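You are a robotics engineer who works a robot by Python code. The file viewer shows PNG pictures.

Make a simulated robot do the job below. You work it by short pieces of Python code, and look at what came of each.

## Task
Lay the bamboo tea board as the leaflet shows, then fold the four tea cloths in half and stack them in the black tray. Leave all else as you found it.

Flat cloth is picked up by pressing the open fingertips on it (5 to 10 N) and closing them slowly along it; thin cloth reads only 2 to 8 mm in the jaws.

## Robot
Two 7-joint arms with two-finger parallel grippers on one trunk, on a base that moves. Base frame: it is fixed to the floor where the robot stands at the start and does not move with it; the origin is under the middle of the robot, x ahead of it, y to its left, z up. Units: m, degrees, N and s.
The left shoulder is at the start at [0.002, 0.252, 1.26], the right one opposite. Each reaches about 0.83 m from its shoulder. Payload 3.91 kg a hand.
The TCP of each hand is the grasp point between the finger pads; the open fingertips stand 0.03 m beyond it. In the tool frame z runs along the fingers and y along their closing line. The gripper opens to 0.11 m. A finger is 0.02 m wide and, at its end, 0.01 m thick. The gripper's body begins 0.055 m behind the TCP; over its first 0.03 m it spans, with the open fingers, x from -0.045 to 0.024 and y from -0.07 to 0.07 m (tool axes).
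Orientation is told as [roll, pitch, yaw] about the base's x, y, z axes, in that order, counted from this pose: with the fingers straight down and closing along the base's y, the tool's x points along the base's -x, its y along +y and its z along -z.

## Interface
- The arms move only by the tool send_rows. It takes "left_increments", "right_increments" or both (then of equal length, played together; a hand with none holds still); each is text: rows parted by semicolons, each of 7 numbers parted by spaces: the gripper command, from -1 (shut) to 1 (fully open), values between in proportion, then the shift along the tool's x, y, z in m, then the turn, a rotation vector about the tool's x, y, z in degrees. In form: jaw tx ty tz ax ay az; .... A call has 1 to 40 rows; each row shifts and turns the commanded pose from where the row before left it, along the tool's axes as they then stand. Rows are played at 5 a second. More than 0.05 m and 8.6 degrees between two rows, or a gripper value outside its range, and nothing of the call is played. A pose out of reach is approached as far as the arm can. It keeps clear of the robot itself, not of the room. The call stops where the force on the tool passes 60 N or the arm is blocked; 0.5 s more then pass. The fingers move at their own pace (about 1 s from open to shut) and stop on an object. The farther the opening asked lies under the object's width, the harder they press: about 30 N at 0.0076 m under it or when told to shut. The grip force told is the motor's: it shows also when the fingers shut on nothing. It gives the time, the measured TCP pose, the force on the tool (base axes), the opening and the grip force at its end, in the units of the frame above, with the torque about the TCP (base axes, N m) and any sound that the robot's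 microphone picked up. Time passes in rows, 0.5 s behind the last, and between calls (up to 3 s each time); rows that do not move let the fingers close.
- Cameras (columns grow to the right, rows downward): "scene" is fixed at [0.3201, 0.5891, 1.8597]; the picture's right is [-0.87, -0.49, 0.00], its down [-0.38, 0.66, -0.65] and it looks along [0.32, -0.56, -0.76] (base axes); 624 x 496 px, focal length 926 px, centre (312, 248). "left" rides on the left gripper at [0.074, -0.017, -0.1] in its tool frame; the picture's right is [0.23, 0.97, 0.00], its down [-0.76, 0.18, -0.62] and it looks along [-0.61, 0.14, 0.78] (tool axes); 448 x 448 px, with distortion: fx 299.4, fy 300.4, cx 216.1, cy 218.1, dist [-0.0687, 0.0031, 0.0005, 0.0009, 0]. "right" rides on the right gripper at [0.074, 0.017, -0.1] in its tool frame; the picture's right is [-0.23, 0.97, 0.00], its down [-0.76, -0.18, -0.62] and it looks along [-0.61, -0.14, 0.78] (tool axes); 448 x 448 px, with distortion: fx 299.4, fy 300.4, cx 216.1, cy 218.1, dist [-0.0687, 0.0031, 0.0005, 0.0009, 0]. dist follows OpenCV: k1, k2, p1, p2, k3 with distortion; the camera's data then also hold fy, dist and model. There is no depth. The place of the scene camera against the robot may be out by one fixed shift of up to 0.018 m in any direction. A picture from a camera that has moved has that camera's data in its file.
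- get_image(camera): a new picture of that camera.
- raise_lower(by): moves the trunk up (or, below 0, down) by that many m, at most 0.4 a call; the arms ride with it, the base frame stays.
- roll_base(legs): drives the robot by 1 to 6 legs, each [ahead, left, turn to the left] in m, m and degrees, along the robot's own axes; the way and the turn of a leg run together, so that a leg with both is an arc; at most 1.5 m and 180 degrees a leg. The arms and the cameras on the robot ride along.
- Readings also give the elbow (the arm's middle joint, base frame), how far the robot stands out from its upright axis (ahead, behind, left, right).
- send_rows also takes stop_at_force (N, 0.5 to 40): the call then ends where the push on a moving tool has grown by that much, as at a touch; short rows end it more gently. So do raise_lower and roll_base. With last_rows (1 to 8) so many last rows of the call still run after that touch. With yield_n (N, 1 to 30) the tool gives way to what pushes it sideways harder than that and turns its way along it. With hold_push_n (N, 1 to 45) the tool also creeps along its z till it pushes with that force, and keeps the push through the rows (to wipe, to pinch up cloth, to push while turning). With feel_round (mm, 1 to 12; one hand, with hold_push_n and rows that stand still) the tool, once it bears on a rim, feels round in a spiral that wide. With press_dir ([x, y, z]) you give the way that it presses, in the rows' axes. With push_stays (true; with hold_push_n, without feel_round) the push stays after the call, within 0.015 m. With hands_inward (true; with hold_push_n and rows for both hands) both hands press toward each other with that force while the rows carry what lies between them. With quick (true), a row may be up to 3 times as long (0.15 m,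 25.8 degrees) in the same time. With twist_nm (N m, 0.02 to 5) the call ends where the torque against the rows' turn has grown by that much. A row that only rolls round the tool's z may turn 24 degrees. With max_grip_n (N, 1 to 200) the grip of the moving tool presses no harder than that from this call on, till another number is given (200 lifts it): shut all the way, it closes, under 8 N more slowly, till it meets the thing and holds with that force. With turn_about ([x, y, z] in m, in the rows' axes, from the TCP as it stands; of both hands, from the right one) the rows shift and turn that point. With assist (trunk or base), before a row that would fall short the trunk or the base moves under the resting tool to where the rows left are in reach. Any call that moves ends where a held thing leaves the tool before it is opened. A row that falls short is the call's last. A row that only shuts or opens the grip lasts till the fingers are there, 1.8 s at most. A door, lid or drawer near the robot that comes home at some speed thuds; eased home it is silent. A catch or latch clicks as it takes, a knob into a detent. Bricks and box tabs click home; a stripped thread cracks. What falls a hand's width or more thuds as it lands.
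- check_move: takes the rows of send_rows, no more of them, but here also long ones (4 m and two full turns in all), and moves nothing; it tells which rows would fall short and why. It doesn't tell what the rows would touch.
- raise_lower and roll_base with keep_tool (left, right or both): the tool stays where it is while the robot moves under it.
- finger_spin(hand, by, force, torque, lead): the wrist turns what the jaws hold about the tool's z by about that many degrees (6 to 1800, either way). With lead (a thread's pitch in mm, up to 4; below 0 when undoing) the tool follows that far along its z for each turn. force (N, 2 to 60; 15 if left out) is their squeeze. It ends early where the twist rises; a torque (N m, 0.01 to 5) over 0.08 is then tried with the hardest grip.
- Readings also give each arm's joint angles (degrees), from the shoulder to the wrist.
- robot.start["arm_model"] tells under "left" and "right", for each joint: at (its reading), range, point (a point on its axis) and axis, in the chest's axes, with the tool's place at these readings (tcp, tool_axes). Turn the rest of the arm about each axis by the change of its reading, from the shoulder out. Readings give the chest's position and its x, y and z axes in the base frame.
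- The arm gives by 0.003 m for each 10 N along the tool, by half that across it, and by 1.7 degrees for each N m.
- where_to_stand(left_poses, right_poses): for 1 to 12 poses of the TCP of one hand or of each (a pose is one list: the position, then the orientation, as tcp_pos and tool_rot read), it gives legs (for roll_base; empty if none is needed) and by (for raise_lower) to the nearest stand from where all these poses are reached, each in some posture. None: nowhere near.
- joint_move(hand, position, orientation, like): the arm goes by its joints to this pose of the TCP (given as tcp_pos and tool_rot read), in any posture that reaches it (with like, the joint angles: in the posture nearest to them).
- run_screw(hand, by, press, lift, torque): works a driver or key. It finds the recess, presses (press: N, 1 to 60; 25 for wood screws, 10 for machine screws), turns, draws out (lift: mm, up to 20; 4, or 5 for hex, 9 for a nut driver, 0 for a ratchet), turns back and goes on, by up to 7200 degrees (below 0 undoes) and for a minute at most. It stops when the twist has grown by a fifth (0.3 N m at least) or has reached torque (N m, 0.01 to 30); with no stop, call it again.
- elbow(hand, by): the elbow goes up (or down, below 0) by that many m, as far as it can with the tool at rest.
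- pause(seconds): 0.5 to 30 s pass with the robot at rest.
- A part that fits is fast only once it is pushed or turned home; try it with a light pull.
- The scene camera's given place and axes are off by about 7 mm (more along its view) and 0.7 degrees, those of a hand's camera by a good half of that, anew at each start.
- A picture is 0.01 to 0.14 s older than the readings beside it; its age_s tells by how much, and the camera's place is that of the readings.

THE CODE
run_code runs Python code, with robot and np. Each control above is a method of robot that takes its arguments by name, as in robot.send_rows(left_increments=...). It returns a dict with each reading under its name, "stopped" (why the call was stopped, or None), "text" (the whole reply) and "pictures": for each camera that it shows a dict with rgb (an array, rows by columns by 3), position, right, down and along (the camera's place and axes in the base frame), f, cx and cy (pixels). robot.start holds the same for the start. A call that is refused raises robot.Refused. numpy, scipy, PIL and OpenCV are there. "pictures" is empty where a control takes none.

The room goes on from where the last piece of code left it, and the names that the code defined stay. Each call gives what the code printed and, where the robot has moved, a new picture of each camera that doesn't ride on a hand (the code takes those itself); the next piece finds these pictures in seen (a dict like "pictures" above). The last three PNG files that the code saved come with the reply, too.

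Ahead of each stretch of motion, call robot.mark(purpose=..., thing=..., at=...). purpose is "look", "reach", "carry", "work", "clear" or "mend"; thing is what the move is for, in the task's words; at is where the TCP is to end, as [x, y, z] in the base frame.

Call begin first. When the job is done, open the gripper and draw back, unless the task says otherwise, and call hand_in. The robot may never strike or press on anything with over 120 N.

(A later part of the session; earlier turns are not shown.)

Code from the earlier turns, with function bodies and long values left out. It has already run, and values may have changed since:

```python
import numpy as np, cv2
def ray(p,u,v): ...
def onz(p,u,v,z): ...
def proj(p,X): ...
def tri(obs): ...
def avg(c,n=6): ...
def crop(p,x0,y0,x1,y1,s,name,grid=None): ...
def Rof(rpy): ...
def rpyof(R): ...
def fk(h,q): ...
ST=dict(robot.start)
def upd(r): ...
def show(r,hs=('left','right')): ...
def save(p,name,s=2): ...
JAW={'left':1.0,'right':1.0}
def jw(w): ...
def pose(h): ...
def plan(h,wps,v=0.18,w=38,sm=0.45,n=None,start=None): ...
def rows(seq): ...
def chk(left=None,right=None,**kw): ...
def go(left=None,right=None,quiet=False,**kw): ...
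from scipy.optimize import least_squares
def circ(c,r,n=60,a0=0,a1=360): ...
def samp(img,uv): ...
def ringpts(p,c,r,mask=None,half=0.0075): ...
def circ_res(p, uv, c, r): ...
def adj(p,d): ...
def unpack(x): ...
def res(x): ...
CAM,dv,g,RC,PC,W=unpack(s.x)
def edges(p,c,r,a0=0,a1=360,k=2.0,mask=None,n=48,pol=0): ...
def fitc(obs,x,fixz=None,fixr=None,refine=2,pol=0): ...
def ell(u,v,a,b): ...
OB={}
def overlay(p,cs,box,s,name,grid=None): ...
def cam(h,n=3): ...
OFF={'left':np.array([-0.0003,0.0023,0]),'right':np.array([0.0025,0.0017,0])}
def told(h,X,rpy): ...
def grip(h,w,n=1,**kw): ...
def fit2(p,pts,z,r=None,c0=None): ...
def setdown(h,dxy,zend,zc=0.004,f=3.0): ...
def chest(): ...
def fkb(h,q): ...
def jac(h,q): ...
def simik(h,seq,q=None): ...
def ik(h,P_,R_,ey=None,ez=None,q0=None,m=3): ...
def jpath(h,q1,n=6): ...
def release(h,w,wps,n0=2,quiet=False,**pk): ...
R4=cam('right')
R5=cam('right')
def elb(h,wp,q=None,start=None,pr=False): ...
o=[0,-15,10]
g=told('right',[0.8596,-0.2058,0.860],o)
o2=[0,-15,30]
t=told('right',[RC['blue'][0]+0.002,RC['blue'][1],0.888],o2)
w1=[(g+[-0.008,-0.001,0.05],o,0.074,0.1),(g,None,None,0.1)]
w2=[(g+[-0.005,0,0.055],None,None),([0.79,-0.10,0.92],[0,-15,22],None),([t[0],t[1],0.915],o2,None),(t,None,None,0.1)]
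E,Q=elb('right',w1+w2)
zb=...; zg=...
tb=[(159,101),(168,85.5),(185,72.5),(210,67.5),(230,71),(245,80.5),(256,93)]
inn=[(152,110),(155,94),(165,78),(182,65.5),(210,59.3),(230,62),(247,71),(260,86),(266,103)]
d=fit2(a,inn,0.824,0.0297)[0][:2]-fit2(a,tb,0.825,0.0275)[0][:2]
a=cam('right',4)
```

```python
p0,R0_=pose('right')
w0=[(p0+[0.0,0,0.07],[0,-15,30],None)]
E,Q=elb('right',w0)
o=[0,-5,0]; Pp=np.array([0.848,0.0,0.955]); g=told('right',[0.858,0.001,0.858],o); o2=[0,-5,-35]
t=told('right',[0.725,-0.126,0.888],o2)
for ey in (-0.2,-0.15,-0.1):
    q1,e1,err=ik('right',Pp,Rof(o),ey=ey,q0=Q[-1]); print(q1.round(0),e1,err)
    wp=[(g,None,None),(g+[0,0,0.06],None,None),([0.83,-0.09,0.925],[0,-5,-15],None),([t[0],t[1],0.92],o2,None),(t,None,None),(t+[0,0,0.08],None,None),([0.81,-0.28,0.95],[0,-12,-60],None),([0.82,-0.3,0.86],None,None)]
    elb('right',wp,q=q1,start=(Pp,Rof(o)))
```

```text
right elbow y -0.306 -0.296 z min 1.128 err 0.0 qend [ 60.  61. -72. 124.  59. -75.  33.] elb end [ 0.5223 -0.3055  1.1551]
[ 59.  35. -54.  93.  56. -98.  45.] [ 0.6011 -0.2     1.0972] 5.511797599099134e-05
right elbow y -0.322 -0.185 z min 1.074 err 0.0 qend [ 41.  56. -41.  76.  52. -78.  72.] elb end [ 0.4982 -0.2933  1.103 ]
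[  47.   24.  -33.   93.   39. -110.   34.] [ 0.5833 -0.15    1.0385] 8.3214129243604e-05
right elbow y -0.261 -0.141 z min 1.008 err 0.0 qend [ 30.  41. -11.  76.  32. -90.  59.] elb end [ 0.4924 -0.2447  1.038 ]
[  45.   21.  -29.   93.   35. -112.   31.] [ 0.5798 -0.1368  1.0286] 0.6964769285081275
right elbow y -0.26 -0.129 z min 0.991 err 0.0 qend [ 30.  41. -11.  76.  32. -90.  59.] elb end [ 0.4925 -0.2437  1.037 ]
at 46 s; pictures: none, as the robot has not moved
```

```python
robot.mark(purpose='clear',thing='blue tea tin',at=(p0+[0,0,0.075]).tolist())
r=release('right',0.070,[(p0+[0,0,0.04],None,0.070),(p0+[0.0,0,0.075],[0,-15,30],0.09)])
q1=ik('right',Pp,Rof(o),ey=-0.16)[0]; jpath('right',q1)
q0=np.array(ST['right_joint angles']); zs=[fkb('right',q0+(q1-q0)*t)[0][2] for t in np.linspace(0,1,9)]
if min(zs)>0.94:
    robot.mark(purpose='reach',thing='brown teapot',at=Pp.tolist())
    r=upd(robot.joint_move(hand='right',position=Pp.tolist(),orientation=o,like=q1.round(1).tolist())); show(r,('right',))
    R6=cam('right'); overlay(R6,[OB['pot'][0],np.r_[OB['pot'][0][:2],0.802,0.034],OB['cupB'][0]],(0,0,448,320),3,'r.png',20)
```

```text
t 48.2 stopped None base [0.3589, 0.2203, 0.4]
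  right [0.7329, -0.0232, 0.953] [-0.2, -15.2, 30.3] F [-0.2, -0.1, 0.2] M [0.05, -0.01, -0.01] w 0.0903 0.0 elb [0.522, -0.3059, 1.1551] q [60.1, 60.6, -71.1, 125.0, 59.6, -75.9, 33.0]
  | right joints allow a turn about the tool's z of: [170.0, -210.0]
   [ 0.7333 -0.0228  0.9534] [ -0. -15.  30.] elb [ 0.5218 -0.3058  1.1552] wr [ 0.6899 -0.0475  1.1368]
   [ 0.7751 -0.0168  0.9614] [ -3. -16.  26.] elb [ 0.5432 -0.2819  1.1323] wr [ 0.7237 -0.0317  1.1437]
   [ 0.8083 -0.0117  0.968 ] [ -4. -16.  21.] elb [ 0.5603 -0.2549  1.1095] wr [ 0.7548 -0.0187  1.1502]
   [ 0.832  -0.0079  0.9704] [ -3. -15.  14.] elb [ 0.5731 -0.2253  1.0873] wr [ 0.7832 -0.0092  1.154 ]
   [ 0.8454 -0.0046  0.9663] [ -2. -11.   7.] elb [ 0.5817 -0.1935  1.0664] wr [ 0.8088 -0.0032  1.1528]
   [0.848 0.    0.955] [-0. -5.  0.] elb [ 0.586  -0.16    1.0471] wr [ 0.8314 -0.      1.1443]
t 50.2 stopped None base [0.3588, 0.2203, 0.4]
  right [0.8483, 0.0, 0.9553] [0.0, -5.0, 0.1] F [0.3, -0.4, 0.8] M [0.05, 0.03, 0.0] w 0.0903 0.1 elb [0.5858, -0.159, 1.0458] q [48.5, 25.8, -35.7, 93.3, 41.8, -108.7, 35.7]
at 50 s; pictures: scene, r.png
```

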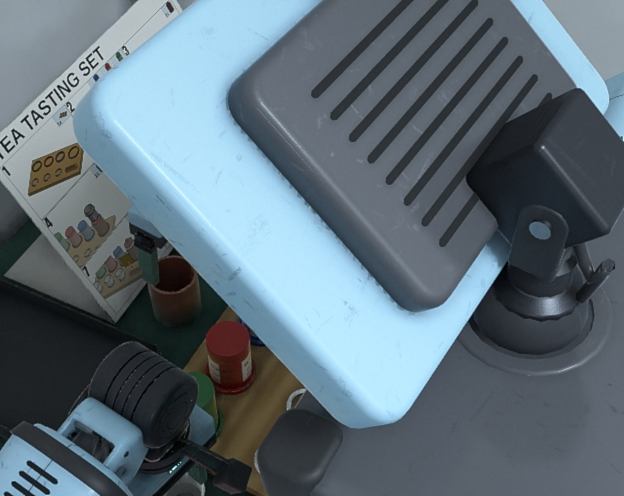

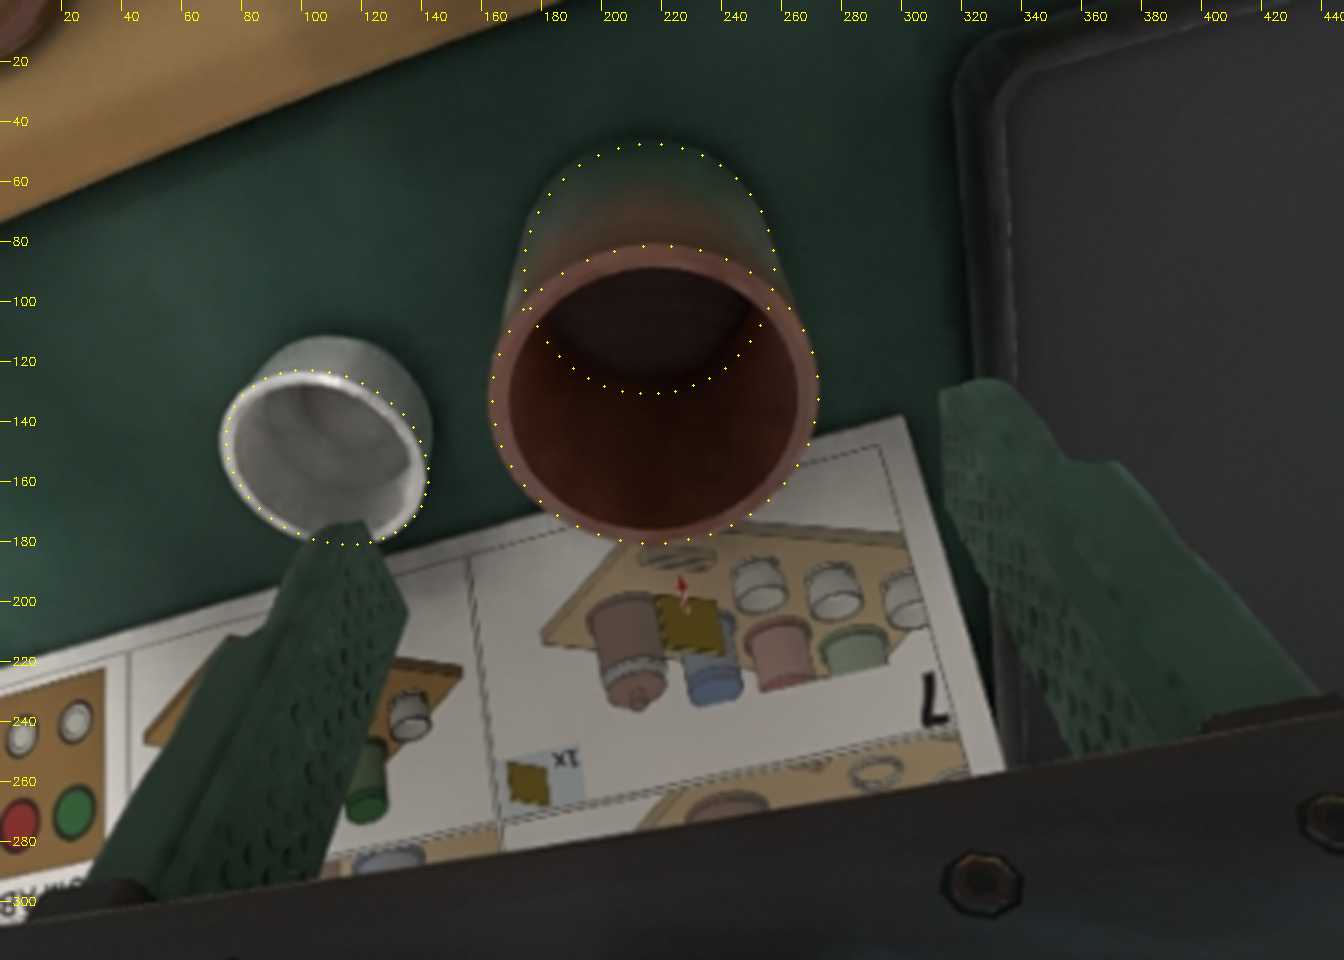

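```python
o=[0,-5,0]; g=told('right',[0.857,0.0013,0.858],o); o2=[0,-5,-30]
t=told('right',[0.7245,-0.1255,0.888],o2)
w1=[(g+[-0.003,0,0.05],o,0.088,0.1),(g,None,None,0.1)]
w2=[(g+[0,0,0.06],None,None),([0.825,-0.095,0.922],[0,-5,-15],None),([t[0],t[1],0.915],o2,None),(t,None,None,0.1)]
E,Q=elb('right',w1+w2); print(chk(right=w1+w2))
if E[:,1].min()>-0.32:
    robot.mark(purpose='reach',thing='brown teapot',at=g.tolist())
    r=go(right=w1); r=grip('right',0,max_grip_n=18)
    if 0.062<ST['right_gripper_width']<0.072:
        zg=ST['right_tcp_pos'][2]
        robot.mark(purpose='carry',thing='brown teapot',at=[t[0],t[1],zg+0.016])
        r=go(right=w2)
        a=cam('right',4); zb=0.802+(a['tcp'][2]-zg); tc=a['tcp']+a['R']@OFF['right']
        overlay(a,[np.r_[tc[:2],zb,0.0343],np.r_[RC['brown'][:2],0.8245,0.036]],(120,45,320,200),7,'a.png',10); save(a,'c.png')
```

```text
right elbow y -0.253 -0.148 z min 1.021 err 0.0 qend [  18.   43.  -18.  113.   42. -102.   59.] elb end [ 0.4386 -0.2526  1.021 ]
['every row is in reach']
t 52.3 stopped None base [0.3589, 0.2203, 0.4]
  right [0.8592, -0.0004, 0.8576] [0.0, -4.8, -0.3] F [0.0, -0.1, 0.1] M [0.02, 0.0, 0.01] w 0.0872 0.1 elb [0.573, -0.1479, 1.027] q [44.6, 24.1, -40.4, 81.1, 37.8, -93.9, 32.2]
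  | right joints allow a turn about the tool's z of: [180.0, -220.0]
t 53.2 stopped None base [0.3589, 0.2203, 0.4]
  right [0.8591, -0.0004, 0.8575] [-0.1, -4.8, -0.3] F [-0.4, -0.2, 0.1] M [-0.01, -0.08, 0.0] w 0.0678 11.5 elb [0.573, -0.1479, 1.027] q [44.6, 24.1, -40.5, 81.1, 37.8, -93.9, 32.2]
  | right joints allow a turn about the tool's z of: [180.0, -220.0]
t 55.9 stopped None base [0.3589, 0.2203, 0.4]
  right [0.7254, -0.1286, 0.8878] [0.2, -5.3, -29.5] F [-0.3, 0.0, -1.6] M [-0.01, -0.04, 0.01] w 0.0678 18.0 elb [0.4388, -0.2599, 1.029] q [17.9, 45.4, -19.9, 113.5, 43.2, -99.9, 60.1]
  | right joints allow a turn about the tool's z of: [140.0, -250.0]
at 56 s; pictures: scene, a.png, c.png
```

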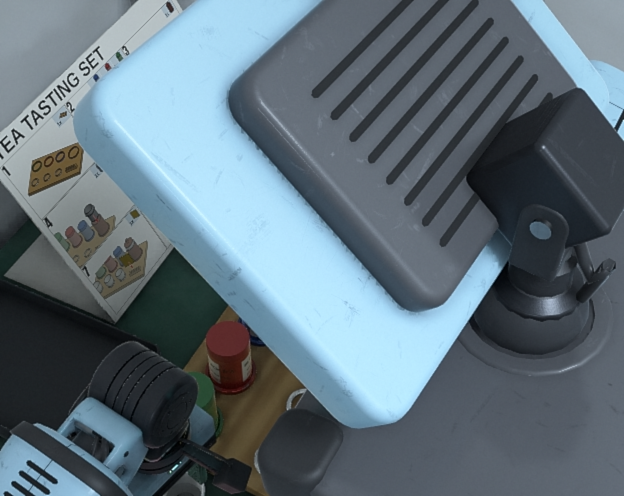

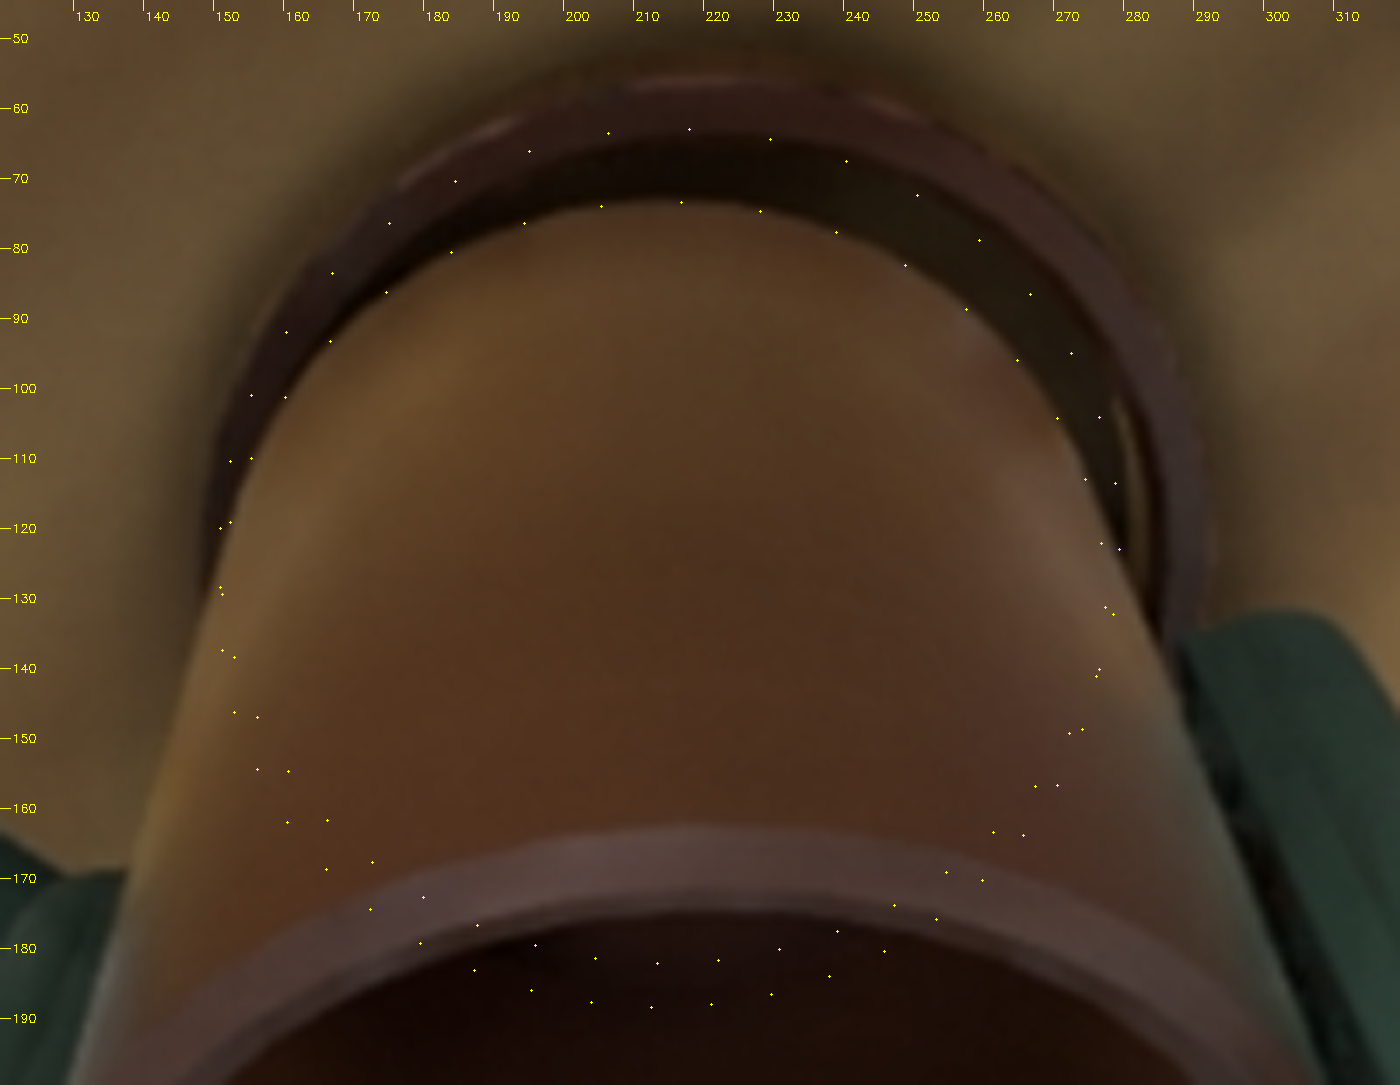

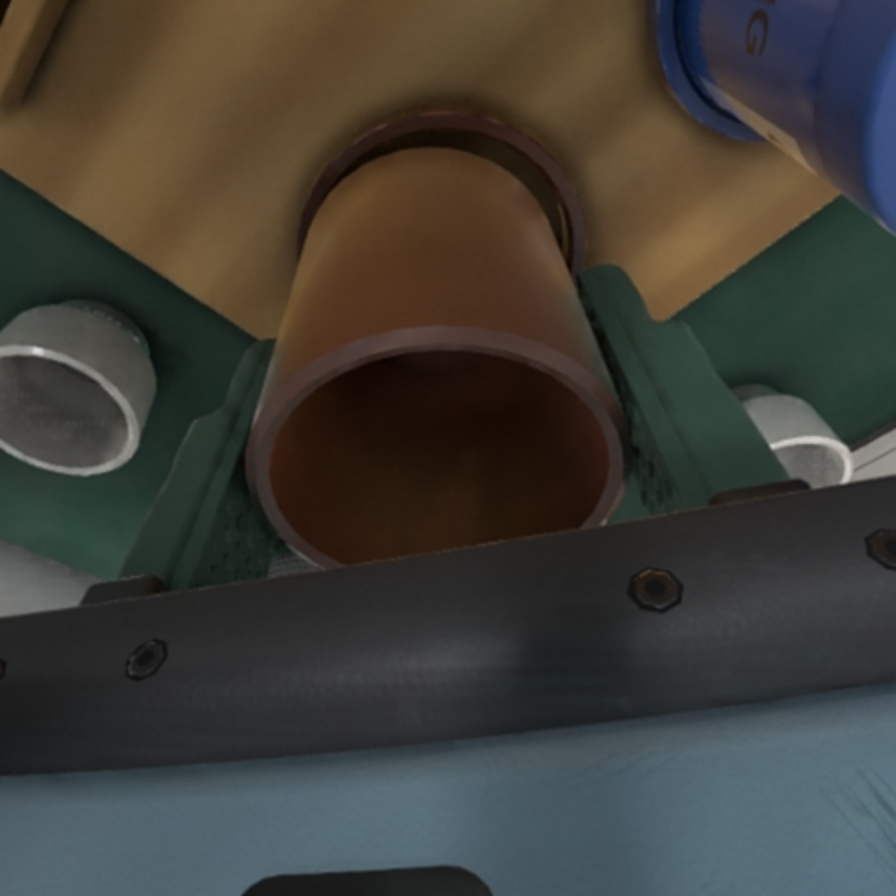

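```python
inn=[(170,86.5),(185,73),(200,66.5),(222,63.7),(245,68),(262,77),(275,90),(284,108),(286,125)]
out=[(148.5,120),(153,97),(165,81),(185,65),(220,55),(250,60.5),(275,77),(288,98),(293,122)]
tb=[(155,110),(165,94),(182,81),(213,73),(235,76),(255,86.5),(268,100),(275,114)]
print(fit2(a,inn,0.8245),fit2(a,out,0.8245),fit2(a,tb,zb),fit2(a,tb,zb,0.0345))
d=(fit2(a,inn,0.8245,0.0364)[0][:2]+fit2(a,out,0.8245,0.0403)[0][:2])/2-fit2(a,tb,zb,0.0345)[0][:2]; print(d)
if np.linalg.norm(d)<0.005:
    r=setdown('right',d,0.868,f=3.5)
    a=cam('right',4); crop(a,120,45,320,200,6,'a.png',10); print(a['tcp'][2]-zg)
```

```text
(array([ 0.7269, -0.1239,  0.0371]), 0.14) (array([ 0.7268, -0.1235,  0.0406]), 0.21) (array([ 0.7239, -0.1259,  0.0344]), 0.05) (array([ 0.724 , -0.126 ,  0.0345]), 0.05)
[0.0025 0.0029]
t 57.7 stopped stopped in row 7 (right hand): the force on the tool changed by as much as was asked; the commanded pose now lies on the row's line, as far along as the tool got base [0.3589, 0.2202, 0.4]
  right [0.7286, -0.1259, 0.8766] [0.3, -5.3, -29.5] F [-0.3, -0.3, -1.8] M [0.04, -0.04, 0.01] w 0.0678 17.6 elb [0.44, -0.256, 1.0249] q [18.1, 44.5, -20.9, 111.8, 42.0, -98.6, 59.6]
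  | right joints allow a turn about the tool's z of: [170.0, -250.0]
  | stopped in row 7 (right hand): the force on the tool changed by as much as was asked; the commanded pose now lies on the row's line, as far along as the tool got
0.019100000000000006
at 58 s; pictures: scene, a.png
```

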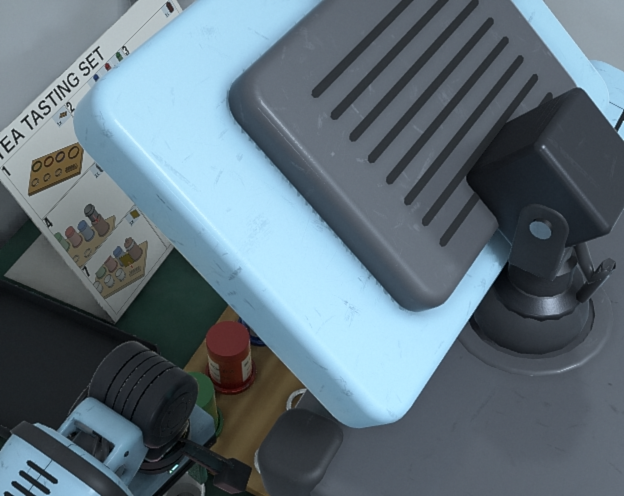

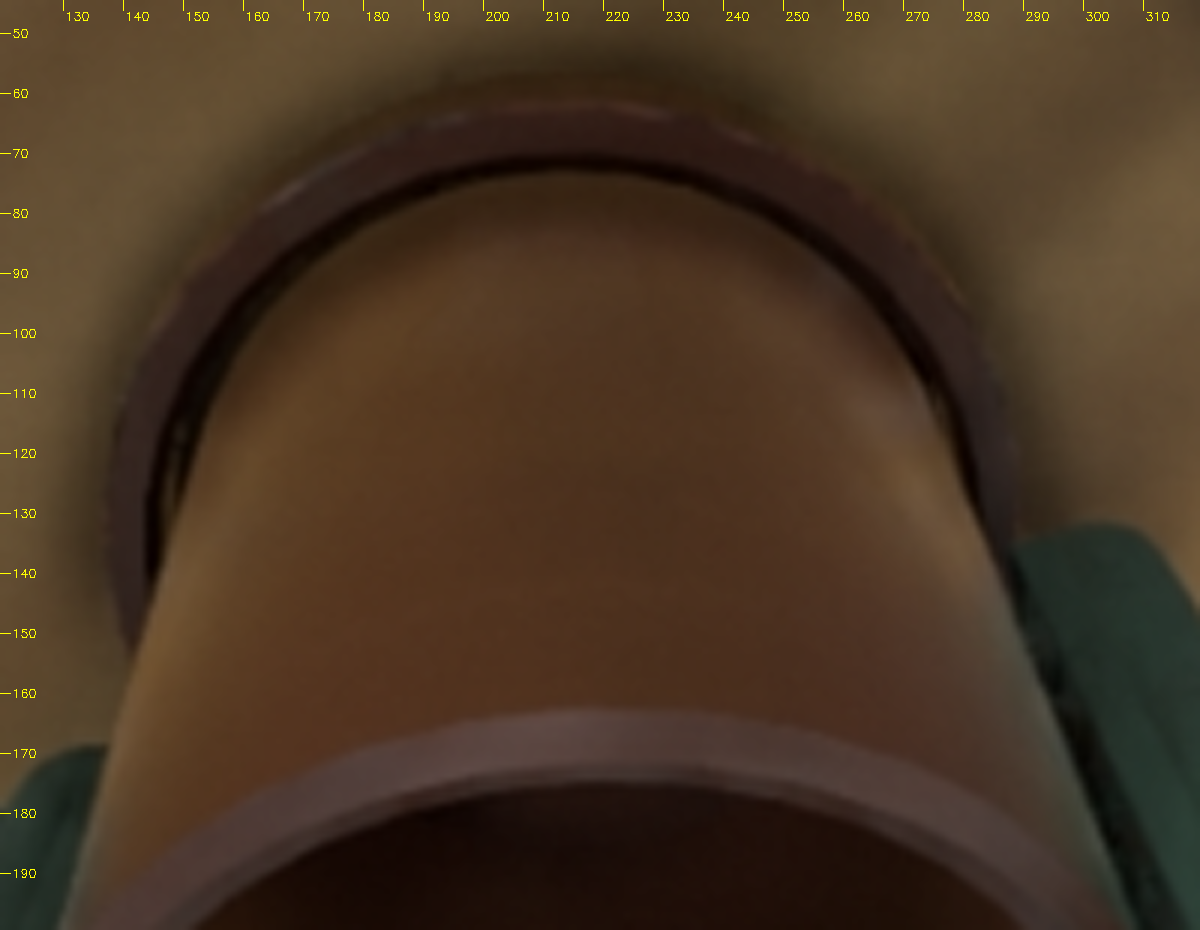

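```python
p0,_=pose('right'); POT=p0+Rof(o2)@OFF['right']; print(POT)
o=[0,-5,-75]
wp=[(p0+[0,0,0.075],None,None),([0.815,-0.28,0.95],o,0.085)]
E,Q=elb('right',wp); print(chk(right=wp))
def release(h,w,wps,n0=2,dz=0.0,quiet=False,**pk):
    p,R=pose(h); JAW[h]=jw(w)
    sq=[(p+[0,0,dz*k/n0],R,JAW[h]) for k in range(n0)]+plan(h,wps,start=(p+[0,0,dz],R),**pk); rs=rows(sq)
    for i in range(0,len(rs),40):
        r=upd(robot.send_rows(**{h+'_increments':';'.join(rs[i:i+40])}))
        if r['stopped']: break
    JAW[h]=sq[-1][2]
    if not quiet: show(r,(h,))
    return r
if E[:,1].min()>-0.31:
    robot.mark(purpose='reach',thing='tea strainer',at=[0.821,-0.298,0.88])
    r=release('right',0.085,wp,dz=-0.001)
    R7=cam('right',4); overlay(R7,[np.r_[0.8215,-0.298,0.861,0.029],np.r_[0.8215,-0.298,0.802,0.0274]],(120,20,320,200),7,'r.png',10); save(R7,'c.png')
```

```text
[ 0.7273 -0.1232  0.8764]
right elbow y -0.267 -0.256 z min 1.025 err 0.0 qend [  37.   45.  -10.   83.   41. -107.   77.] elb end [ 0.5111 -0.2594  1.0654]
['every row is in reach']
t 61.0 stopped None base [0.3588, 0.2203, 0.4]
  right [0.8143, -0.2807, 0.9496] [-0.3, -4.7, -75.3] F [-0.4, 0.0, 0.1] M [0.0, -0.06, 0.02] w 0.0848 0.1 elb [0.5069, -0.281, 1.0909] q [39.5, 50.6, -20.1, 82.8, 49.9, -101.9, 81.8]
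  | right joints allow a turn about the tool's z of: [110.0, -260.0]
at 61 s; pictures: scene, r.png, c.png
```

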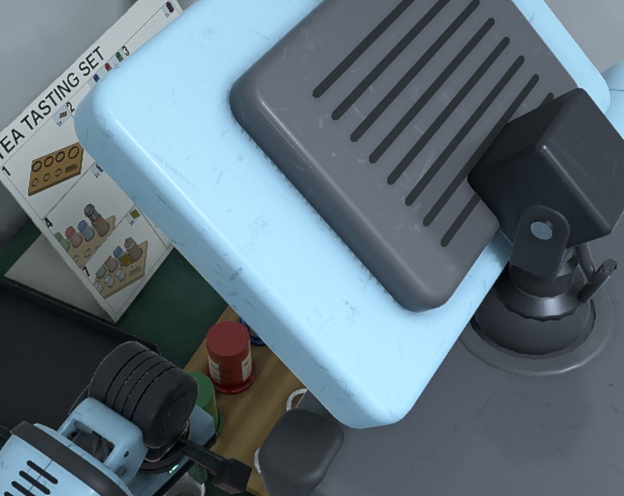

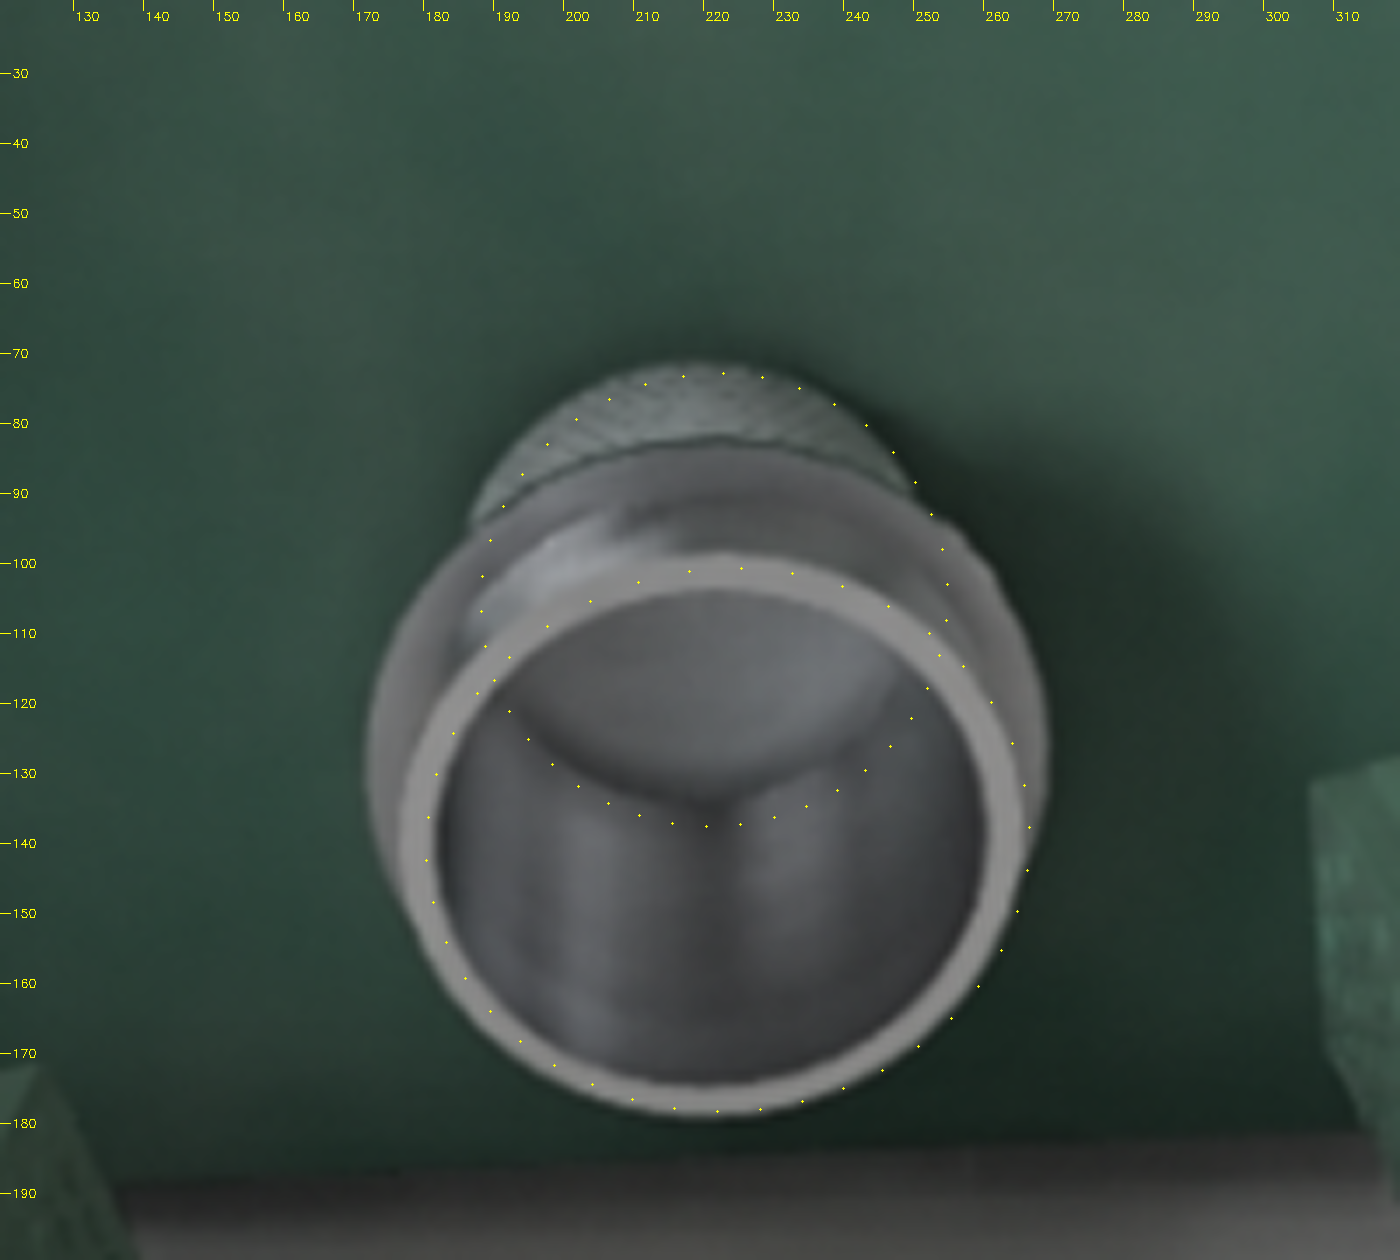

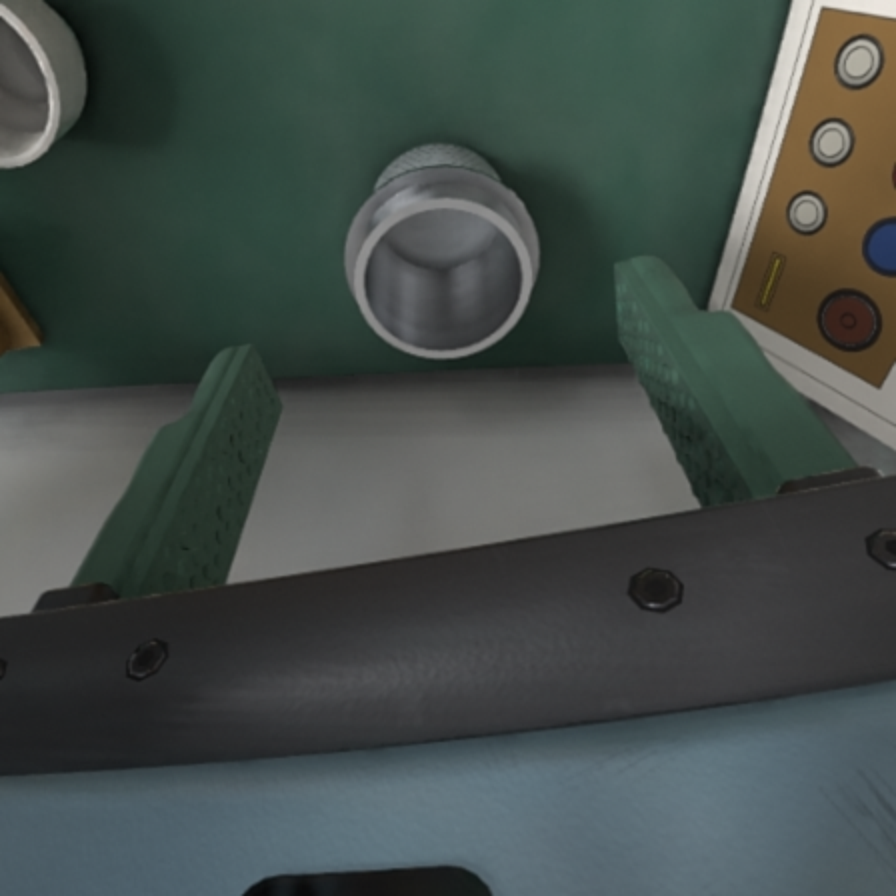

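```python
top=[(176.5,140),(265.7,138),(222,98.5),(221,179.5),(190,110),(254,110),(189,167),(252,167)]
fl=[(171.8,128),(269.5,126),(222,82.5),(187,96),(255,94),(176,110),(265,108),(174,143)]
bt=[(219,71.3),(200,77.5),(190,88),(238,77),(248,87)]
print(fit2(R7,bt,0.802,c0=[.82,-.3]))
def f(x): return np.r_[circ_res(R7,np.array(top,float),np.r_[x[:2],x[2]],x[3]),circ_res(R7,np.array(fl,float),np.r_[x[:2],x[4]],x[5]),circ_res(R7,np.array(bt,float),np.r_[x[:2],0.802],x[6]),(x[6]-0.0277)*1500]
s=least_squares(f,[.82,-.298,.861,.03,.846,.034,.0275],x_scale=.01); print(s.x,np.std(s.fun)); SX=s.x
print(fitc([(R7,top),(R4,[(364,88),(392,116.5),(432,24),(385,47),(425,106)]),(R5,[(83.5,85),(45,118),(10,10),(55,33),(10,106)])],[.82,-.298,.861,.03],refine=0))
print(fitc([(R7,fl),(R4,[(348.5,85),(352,65),(430,5),(385,23),(360,104)]),(R5,[(98,72),(95,50),(88,95),(75,22),(50,2)])],[.82,-.298,.846,.034],refine=0))
```

```text
(array([ 0.8195, -0.2971,  0.0276]), 0.06)
[ 0.8198 -0.2972  0.8617  0.03    0.8473  0.0345  0.0277] 0.32137021795660015
(array([ 0.8196, -0.2957,  0.8637,  0.0292]), 3.36)
(array([ 0.8196, -0.294 ,  0.8538,  0.0332]), 3.81)
at 61 s; pictures: none, as the robot has not moved
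```

```python
o=[0,-5,-75]; g=told('right',[0.8198,-0.2972,0.8795],o); o2=[0,-5,-45]
t=told('right',[POT[0]-0.001,POT[1]-0.001,0.979],o2)
w1=[(g+[0,0.002,0.035],o,0.085,0.1),(g,None,None,0.08)]
w2=[(g+[0,0.003,0.05],None,None),([0.79,-0.235,0.99],[0,-5,-65],None),([t[0],t[1],0.992],o2,None),(t,None,None,0.1)]
E,Q=elb('right',w1+w2); print(chk(right=w1+w2))
if E[:,1].min()>-0.322:
    robot.mark(purpose='reach',thing='tea strainer',at=g.tolist())
    r=go(right=w1); r=grip('right',0,max_grip_n=10)
    b=cam('right'); save(b,'b.png')
```

```text
right elbow y -0.292 -0.272 z min 1.074 err 0.0 qend [  30.   52.  -23.  120.   56. -110.   83.] elb end [ 0.4752 -0.2848  1.0736]
['every row is in reach']
t 62.6 stopped None base [0.3589, 0.2203, 0.4]
  right [0.8185, -0.2999, 0.88] [-0.2, -5.2, -75.2] F [0.2, -0.2, 0.2] M [0.03, 0.03, 0.01] w 0.0848 0.1 elb [0.5061, -0.2678, 1.073] q [37.2, 47.6, -21.8, 72.7, 46.2, -91.7, 76.6]
  | right joints allow a turn about the tool's z of: [160.0, -260.0]
t 64.4 stopped None base [0.3589, 0.2203, 0.4]
  right [0.8185, -0.2999, 0.88] [-0.2, -5.2, -75.2] F [0.3, -0.2, 0.6] M [0.01, 0.04, 0.01] w 0.0643 8.3 elb [0.5061, -0.2678, 1.073] q [37.2, 47.6, -21.8, 72.8, 46.2, -91.7, 76.6]
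  | right joints allow a turn about the tool's z of: [160.0, -260.0]
at 64 s; pictures: scene, b.png
```

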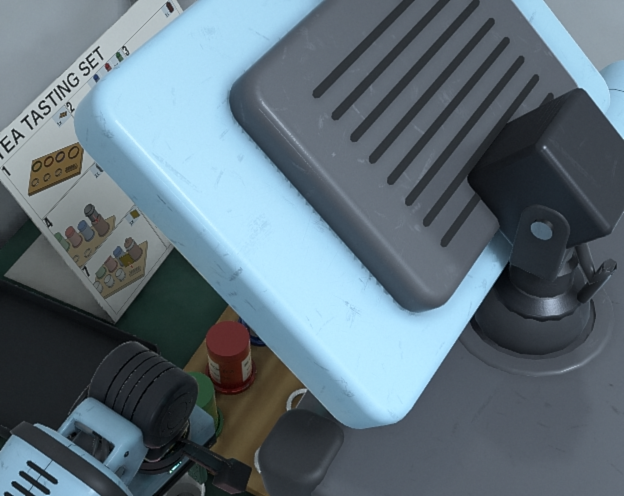

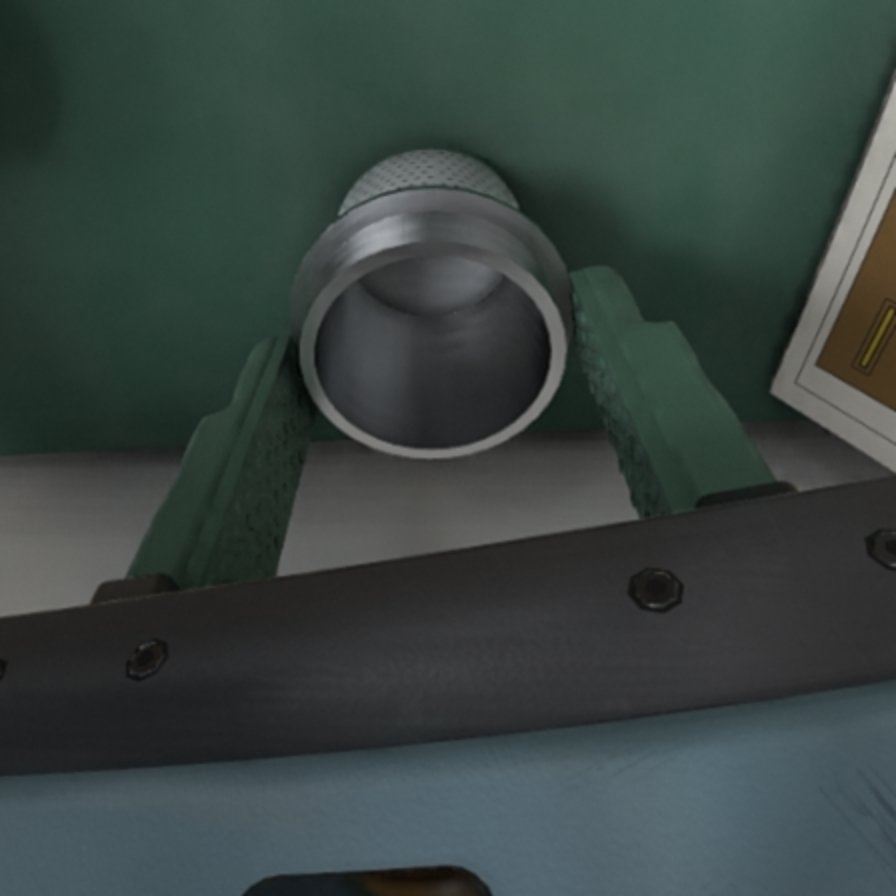

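```python
r=upd(robot.pause(seconds=0.5)); show(r,('right',))
b=cam('right',4); t_,R_=pose('right'); tc=t_+R_@OFF['right']; w=ST['right_gripper_width']/2
pts=np.array([tc+R_@[x,y,z] for x in(-.01,0,.01) for y in(-w-.002,w+.002) for z in (0.03,0.02)])
overlay(b,[np.r_[SX[:3],SX[3]],np.r_[SX[:2],SX[4],SX[5]],pts],(110,60,330,240),6,'a.png',10)
```

```text
t 64.9 stopped None base [0.3589, 0.2203, 0.4]
  right [0.8185, -0.2999, 0.88] [-0.2, -5.2, -75.2] F [0.2, -0.1, 0.5] M [0.0, 0.04, 0.01] w 0.0643 8.0 elb [0.5061, -0.2678, 1.073] q [37.2, 47.6, -21.8, 72.8, 46.2, -91.7, 76.6]
at 65 s; pictures: scene, a.png
```

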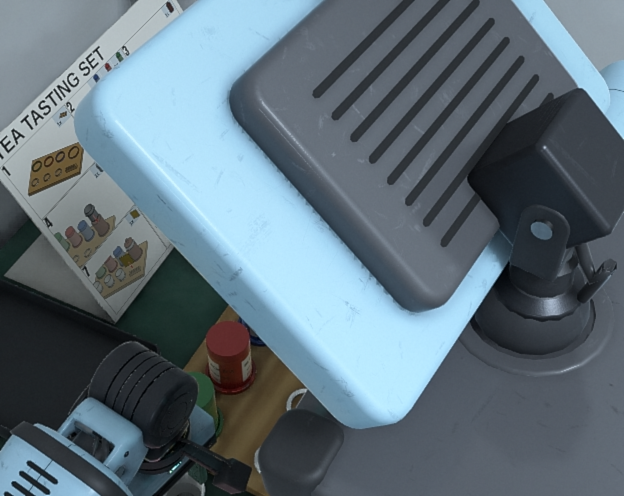

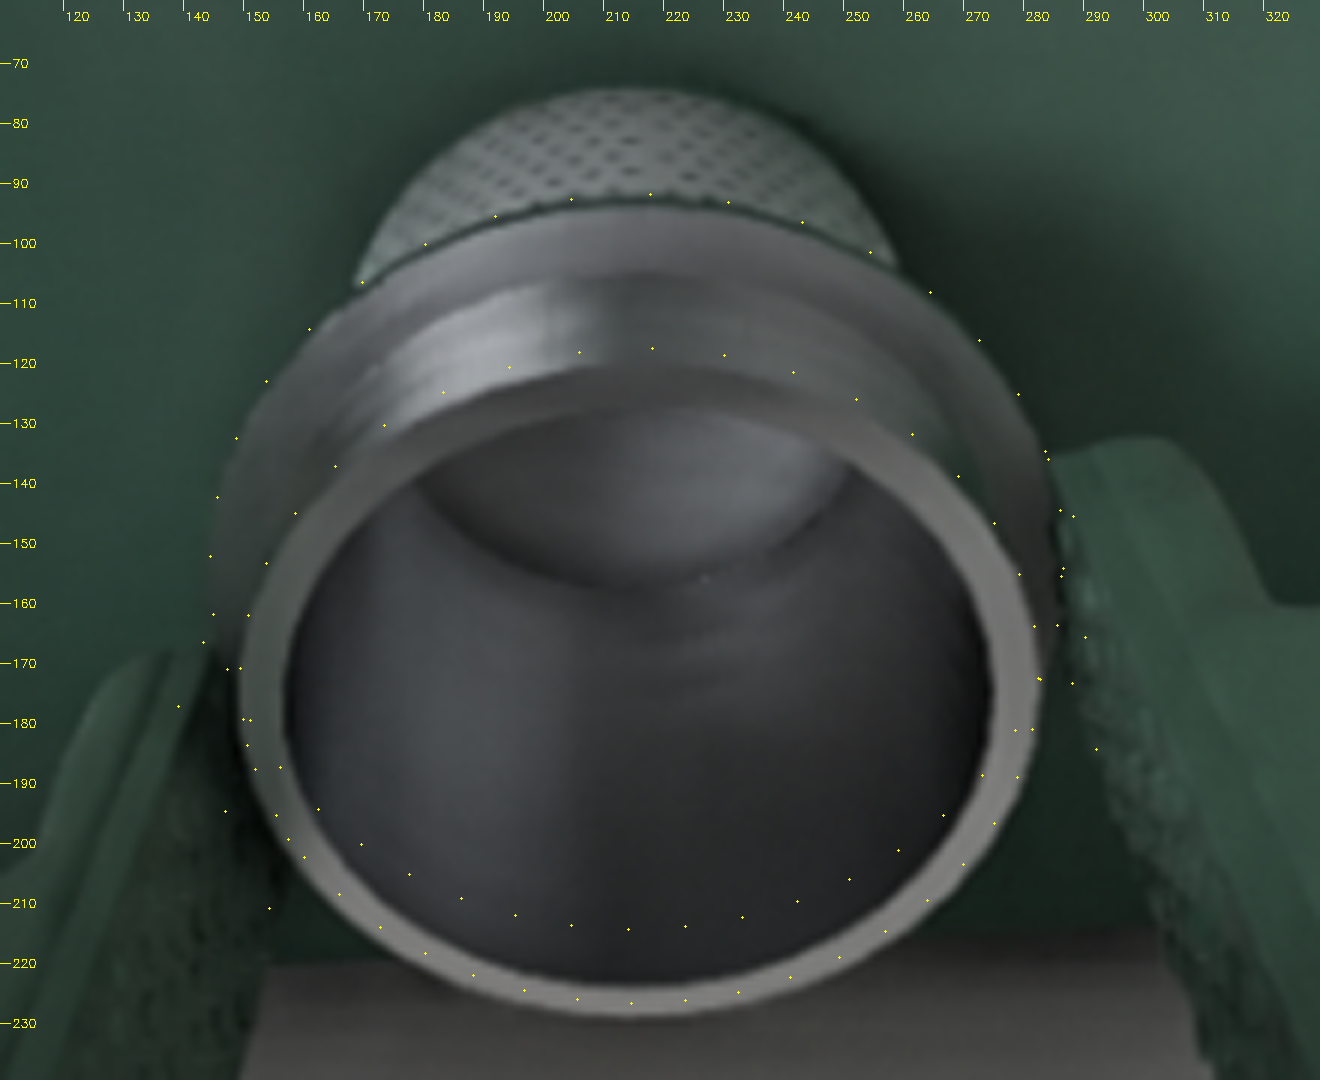

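```python
robot.mark(purpose='mend',thing='tea strainer',at=[0.8185,-0.2999,0.884])
p,R=pose('right'); j=jw(0.072)
sq=[(p,R,j),(p,R,j),(p+[0,0,0.002],R,j),(p+[0,0,0.004],R,j),(p+[0,0,0.004],R,j),(p+[0,0,0.004],R,-1)]
r=upd(robot.send_rows(right_increments=';'.join(rows(sq)),max_grip_n=12)); show(r,('right',)); JAW['right']=-1
b=cam('right',4); crop(b,110,60,330,240,5,'a.png',10)
```

```text
t 67.1 stopped None base [0.3589, 0.2203, 0.4]
  right [0.8189, -0.3002, 0.8839] [-0.1, -5.2, -75.2] F [-0.5, -0.1, 0.3] M [0.0, -0.04, 0.02] w 0.0556 10.9 elb [0.507, -0.269, 1.0739] q [37.4, 47.8, -21.7, 73.1, 46.3, -92.2, 76.6]
  | right joints allow a turn about the tool's z of: [160.0, -260.0]
at 67 s; pictures: scene, a.png
```

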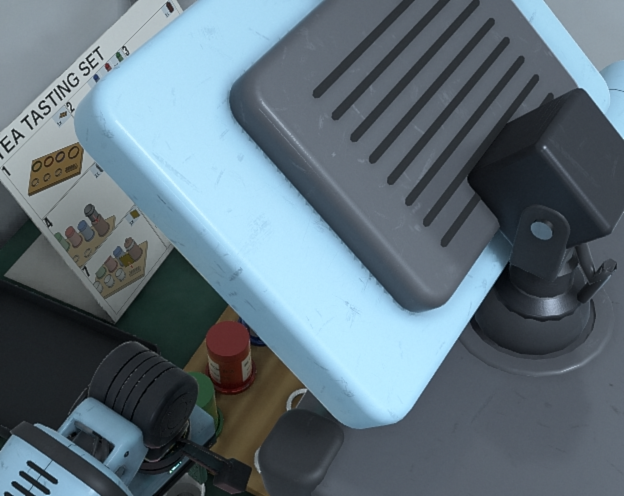

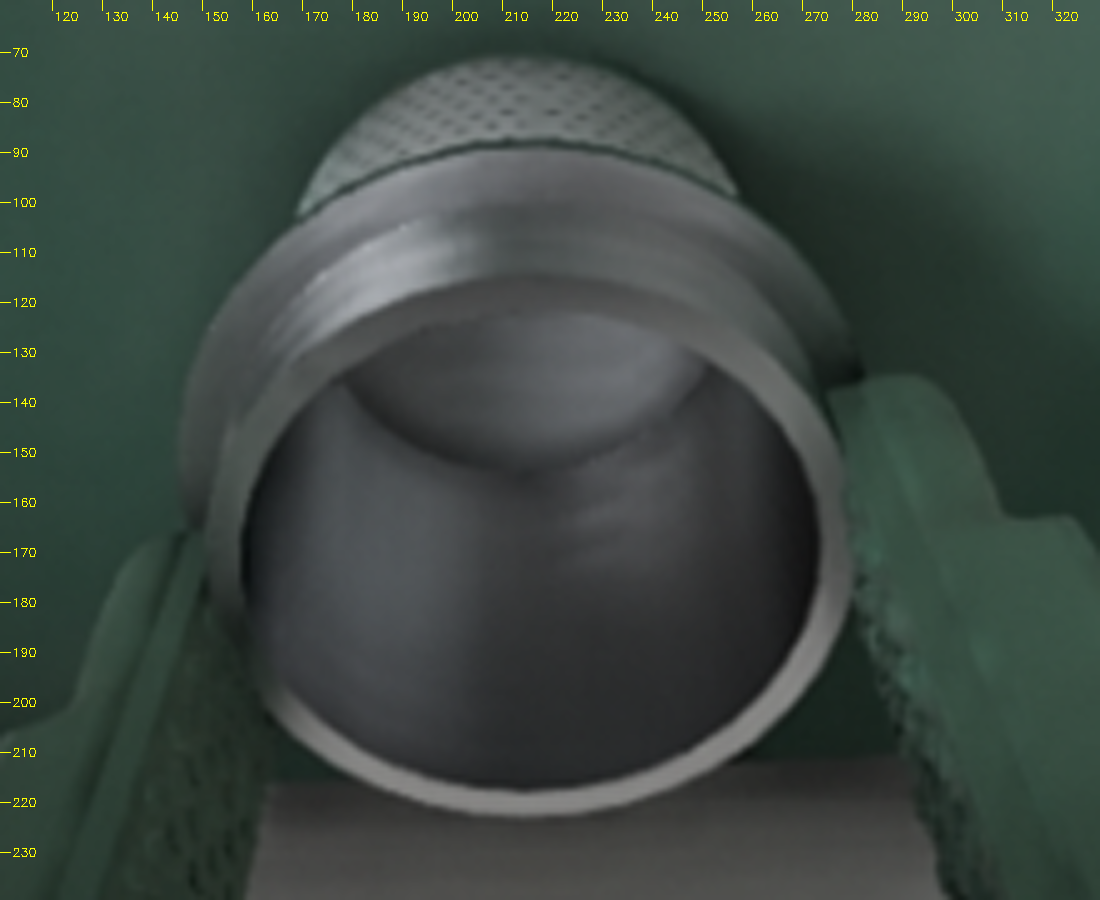

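```python
zg=ST['right_tcp_pos'][2]; g,_=pose('right')
t=told('right',[POT[0]-0.001,POT[1]-0.001,0.984],o2)
w2=[(g+[0,0.003,0.05],None,None),([0.79,-0.235,0.995],[0,-5,-65],None),([t[0],t[1],0.997],o2,None),(t,None,None,0.1)]
E,Q=elb('right',w2)
robot.mark(purpose='carry',thing='tea strainer',at=[t[0],t[1],0.932])
r=go(right=w2)
a=cam('right',4); zb=0.802+(a['tcp'][2]-zg); tc=a['tcp']+a['R']@OFF['right']
overlay(a,[np.r_[tc[:2],zb,0.0277],np.r_[POT[:2],0.8925,0.030]],(120,30,320,185),7,'a.png',10); save(a,'c.png')
```

```text
right elbow y -0.291 -0.269 z min 1.073 err 0.0 qend [  30.   52.  -22.  120.   56. -111.   83.] elb end [ 0.4767 -0.2838  1.0732]
t 69.7 stopped None base [0.3589, 0.2203, 0.4]
  right [0.7257, -0.127, 0.9835] [0.1, -5.0, -45.0] F [0.0, -0.2, 0.1] M [0.03, 0.0, 0.02] w 0.0556 10.2 elb [0.48, -0.308, 1.114] q [37.1, 59.3, -33.7, 120.3, 62.1, -103.0, 88.5]
  | right joints allow a turn about the tool's z of: [90.0, -260.0]
at 70 s; pictures: scene, a.png, c.png
```

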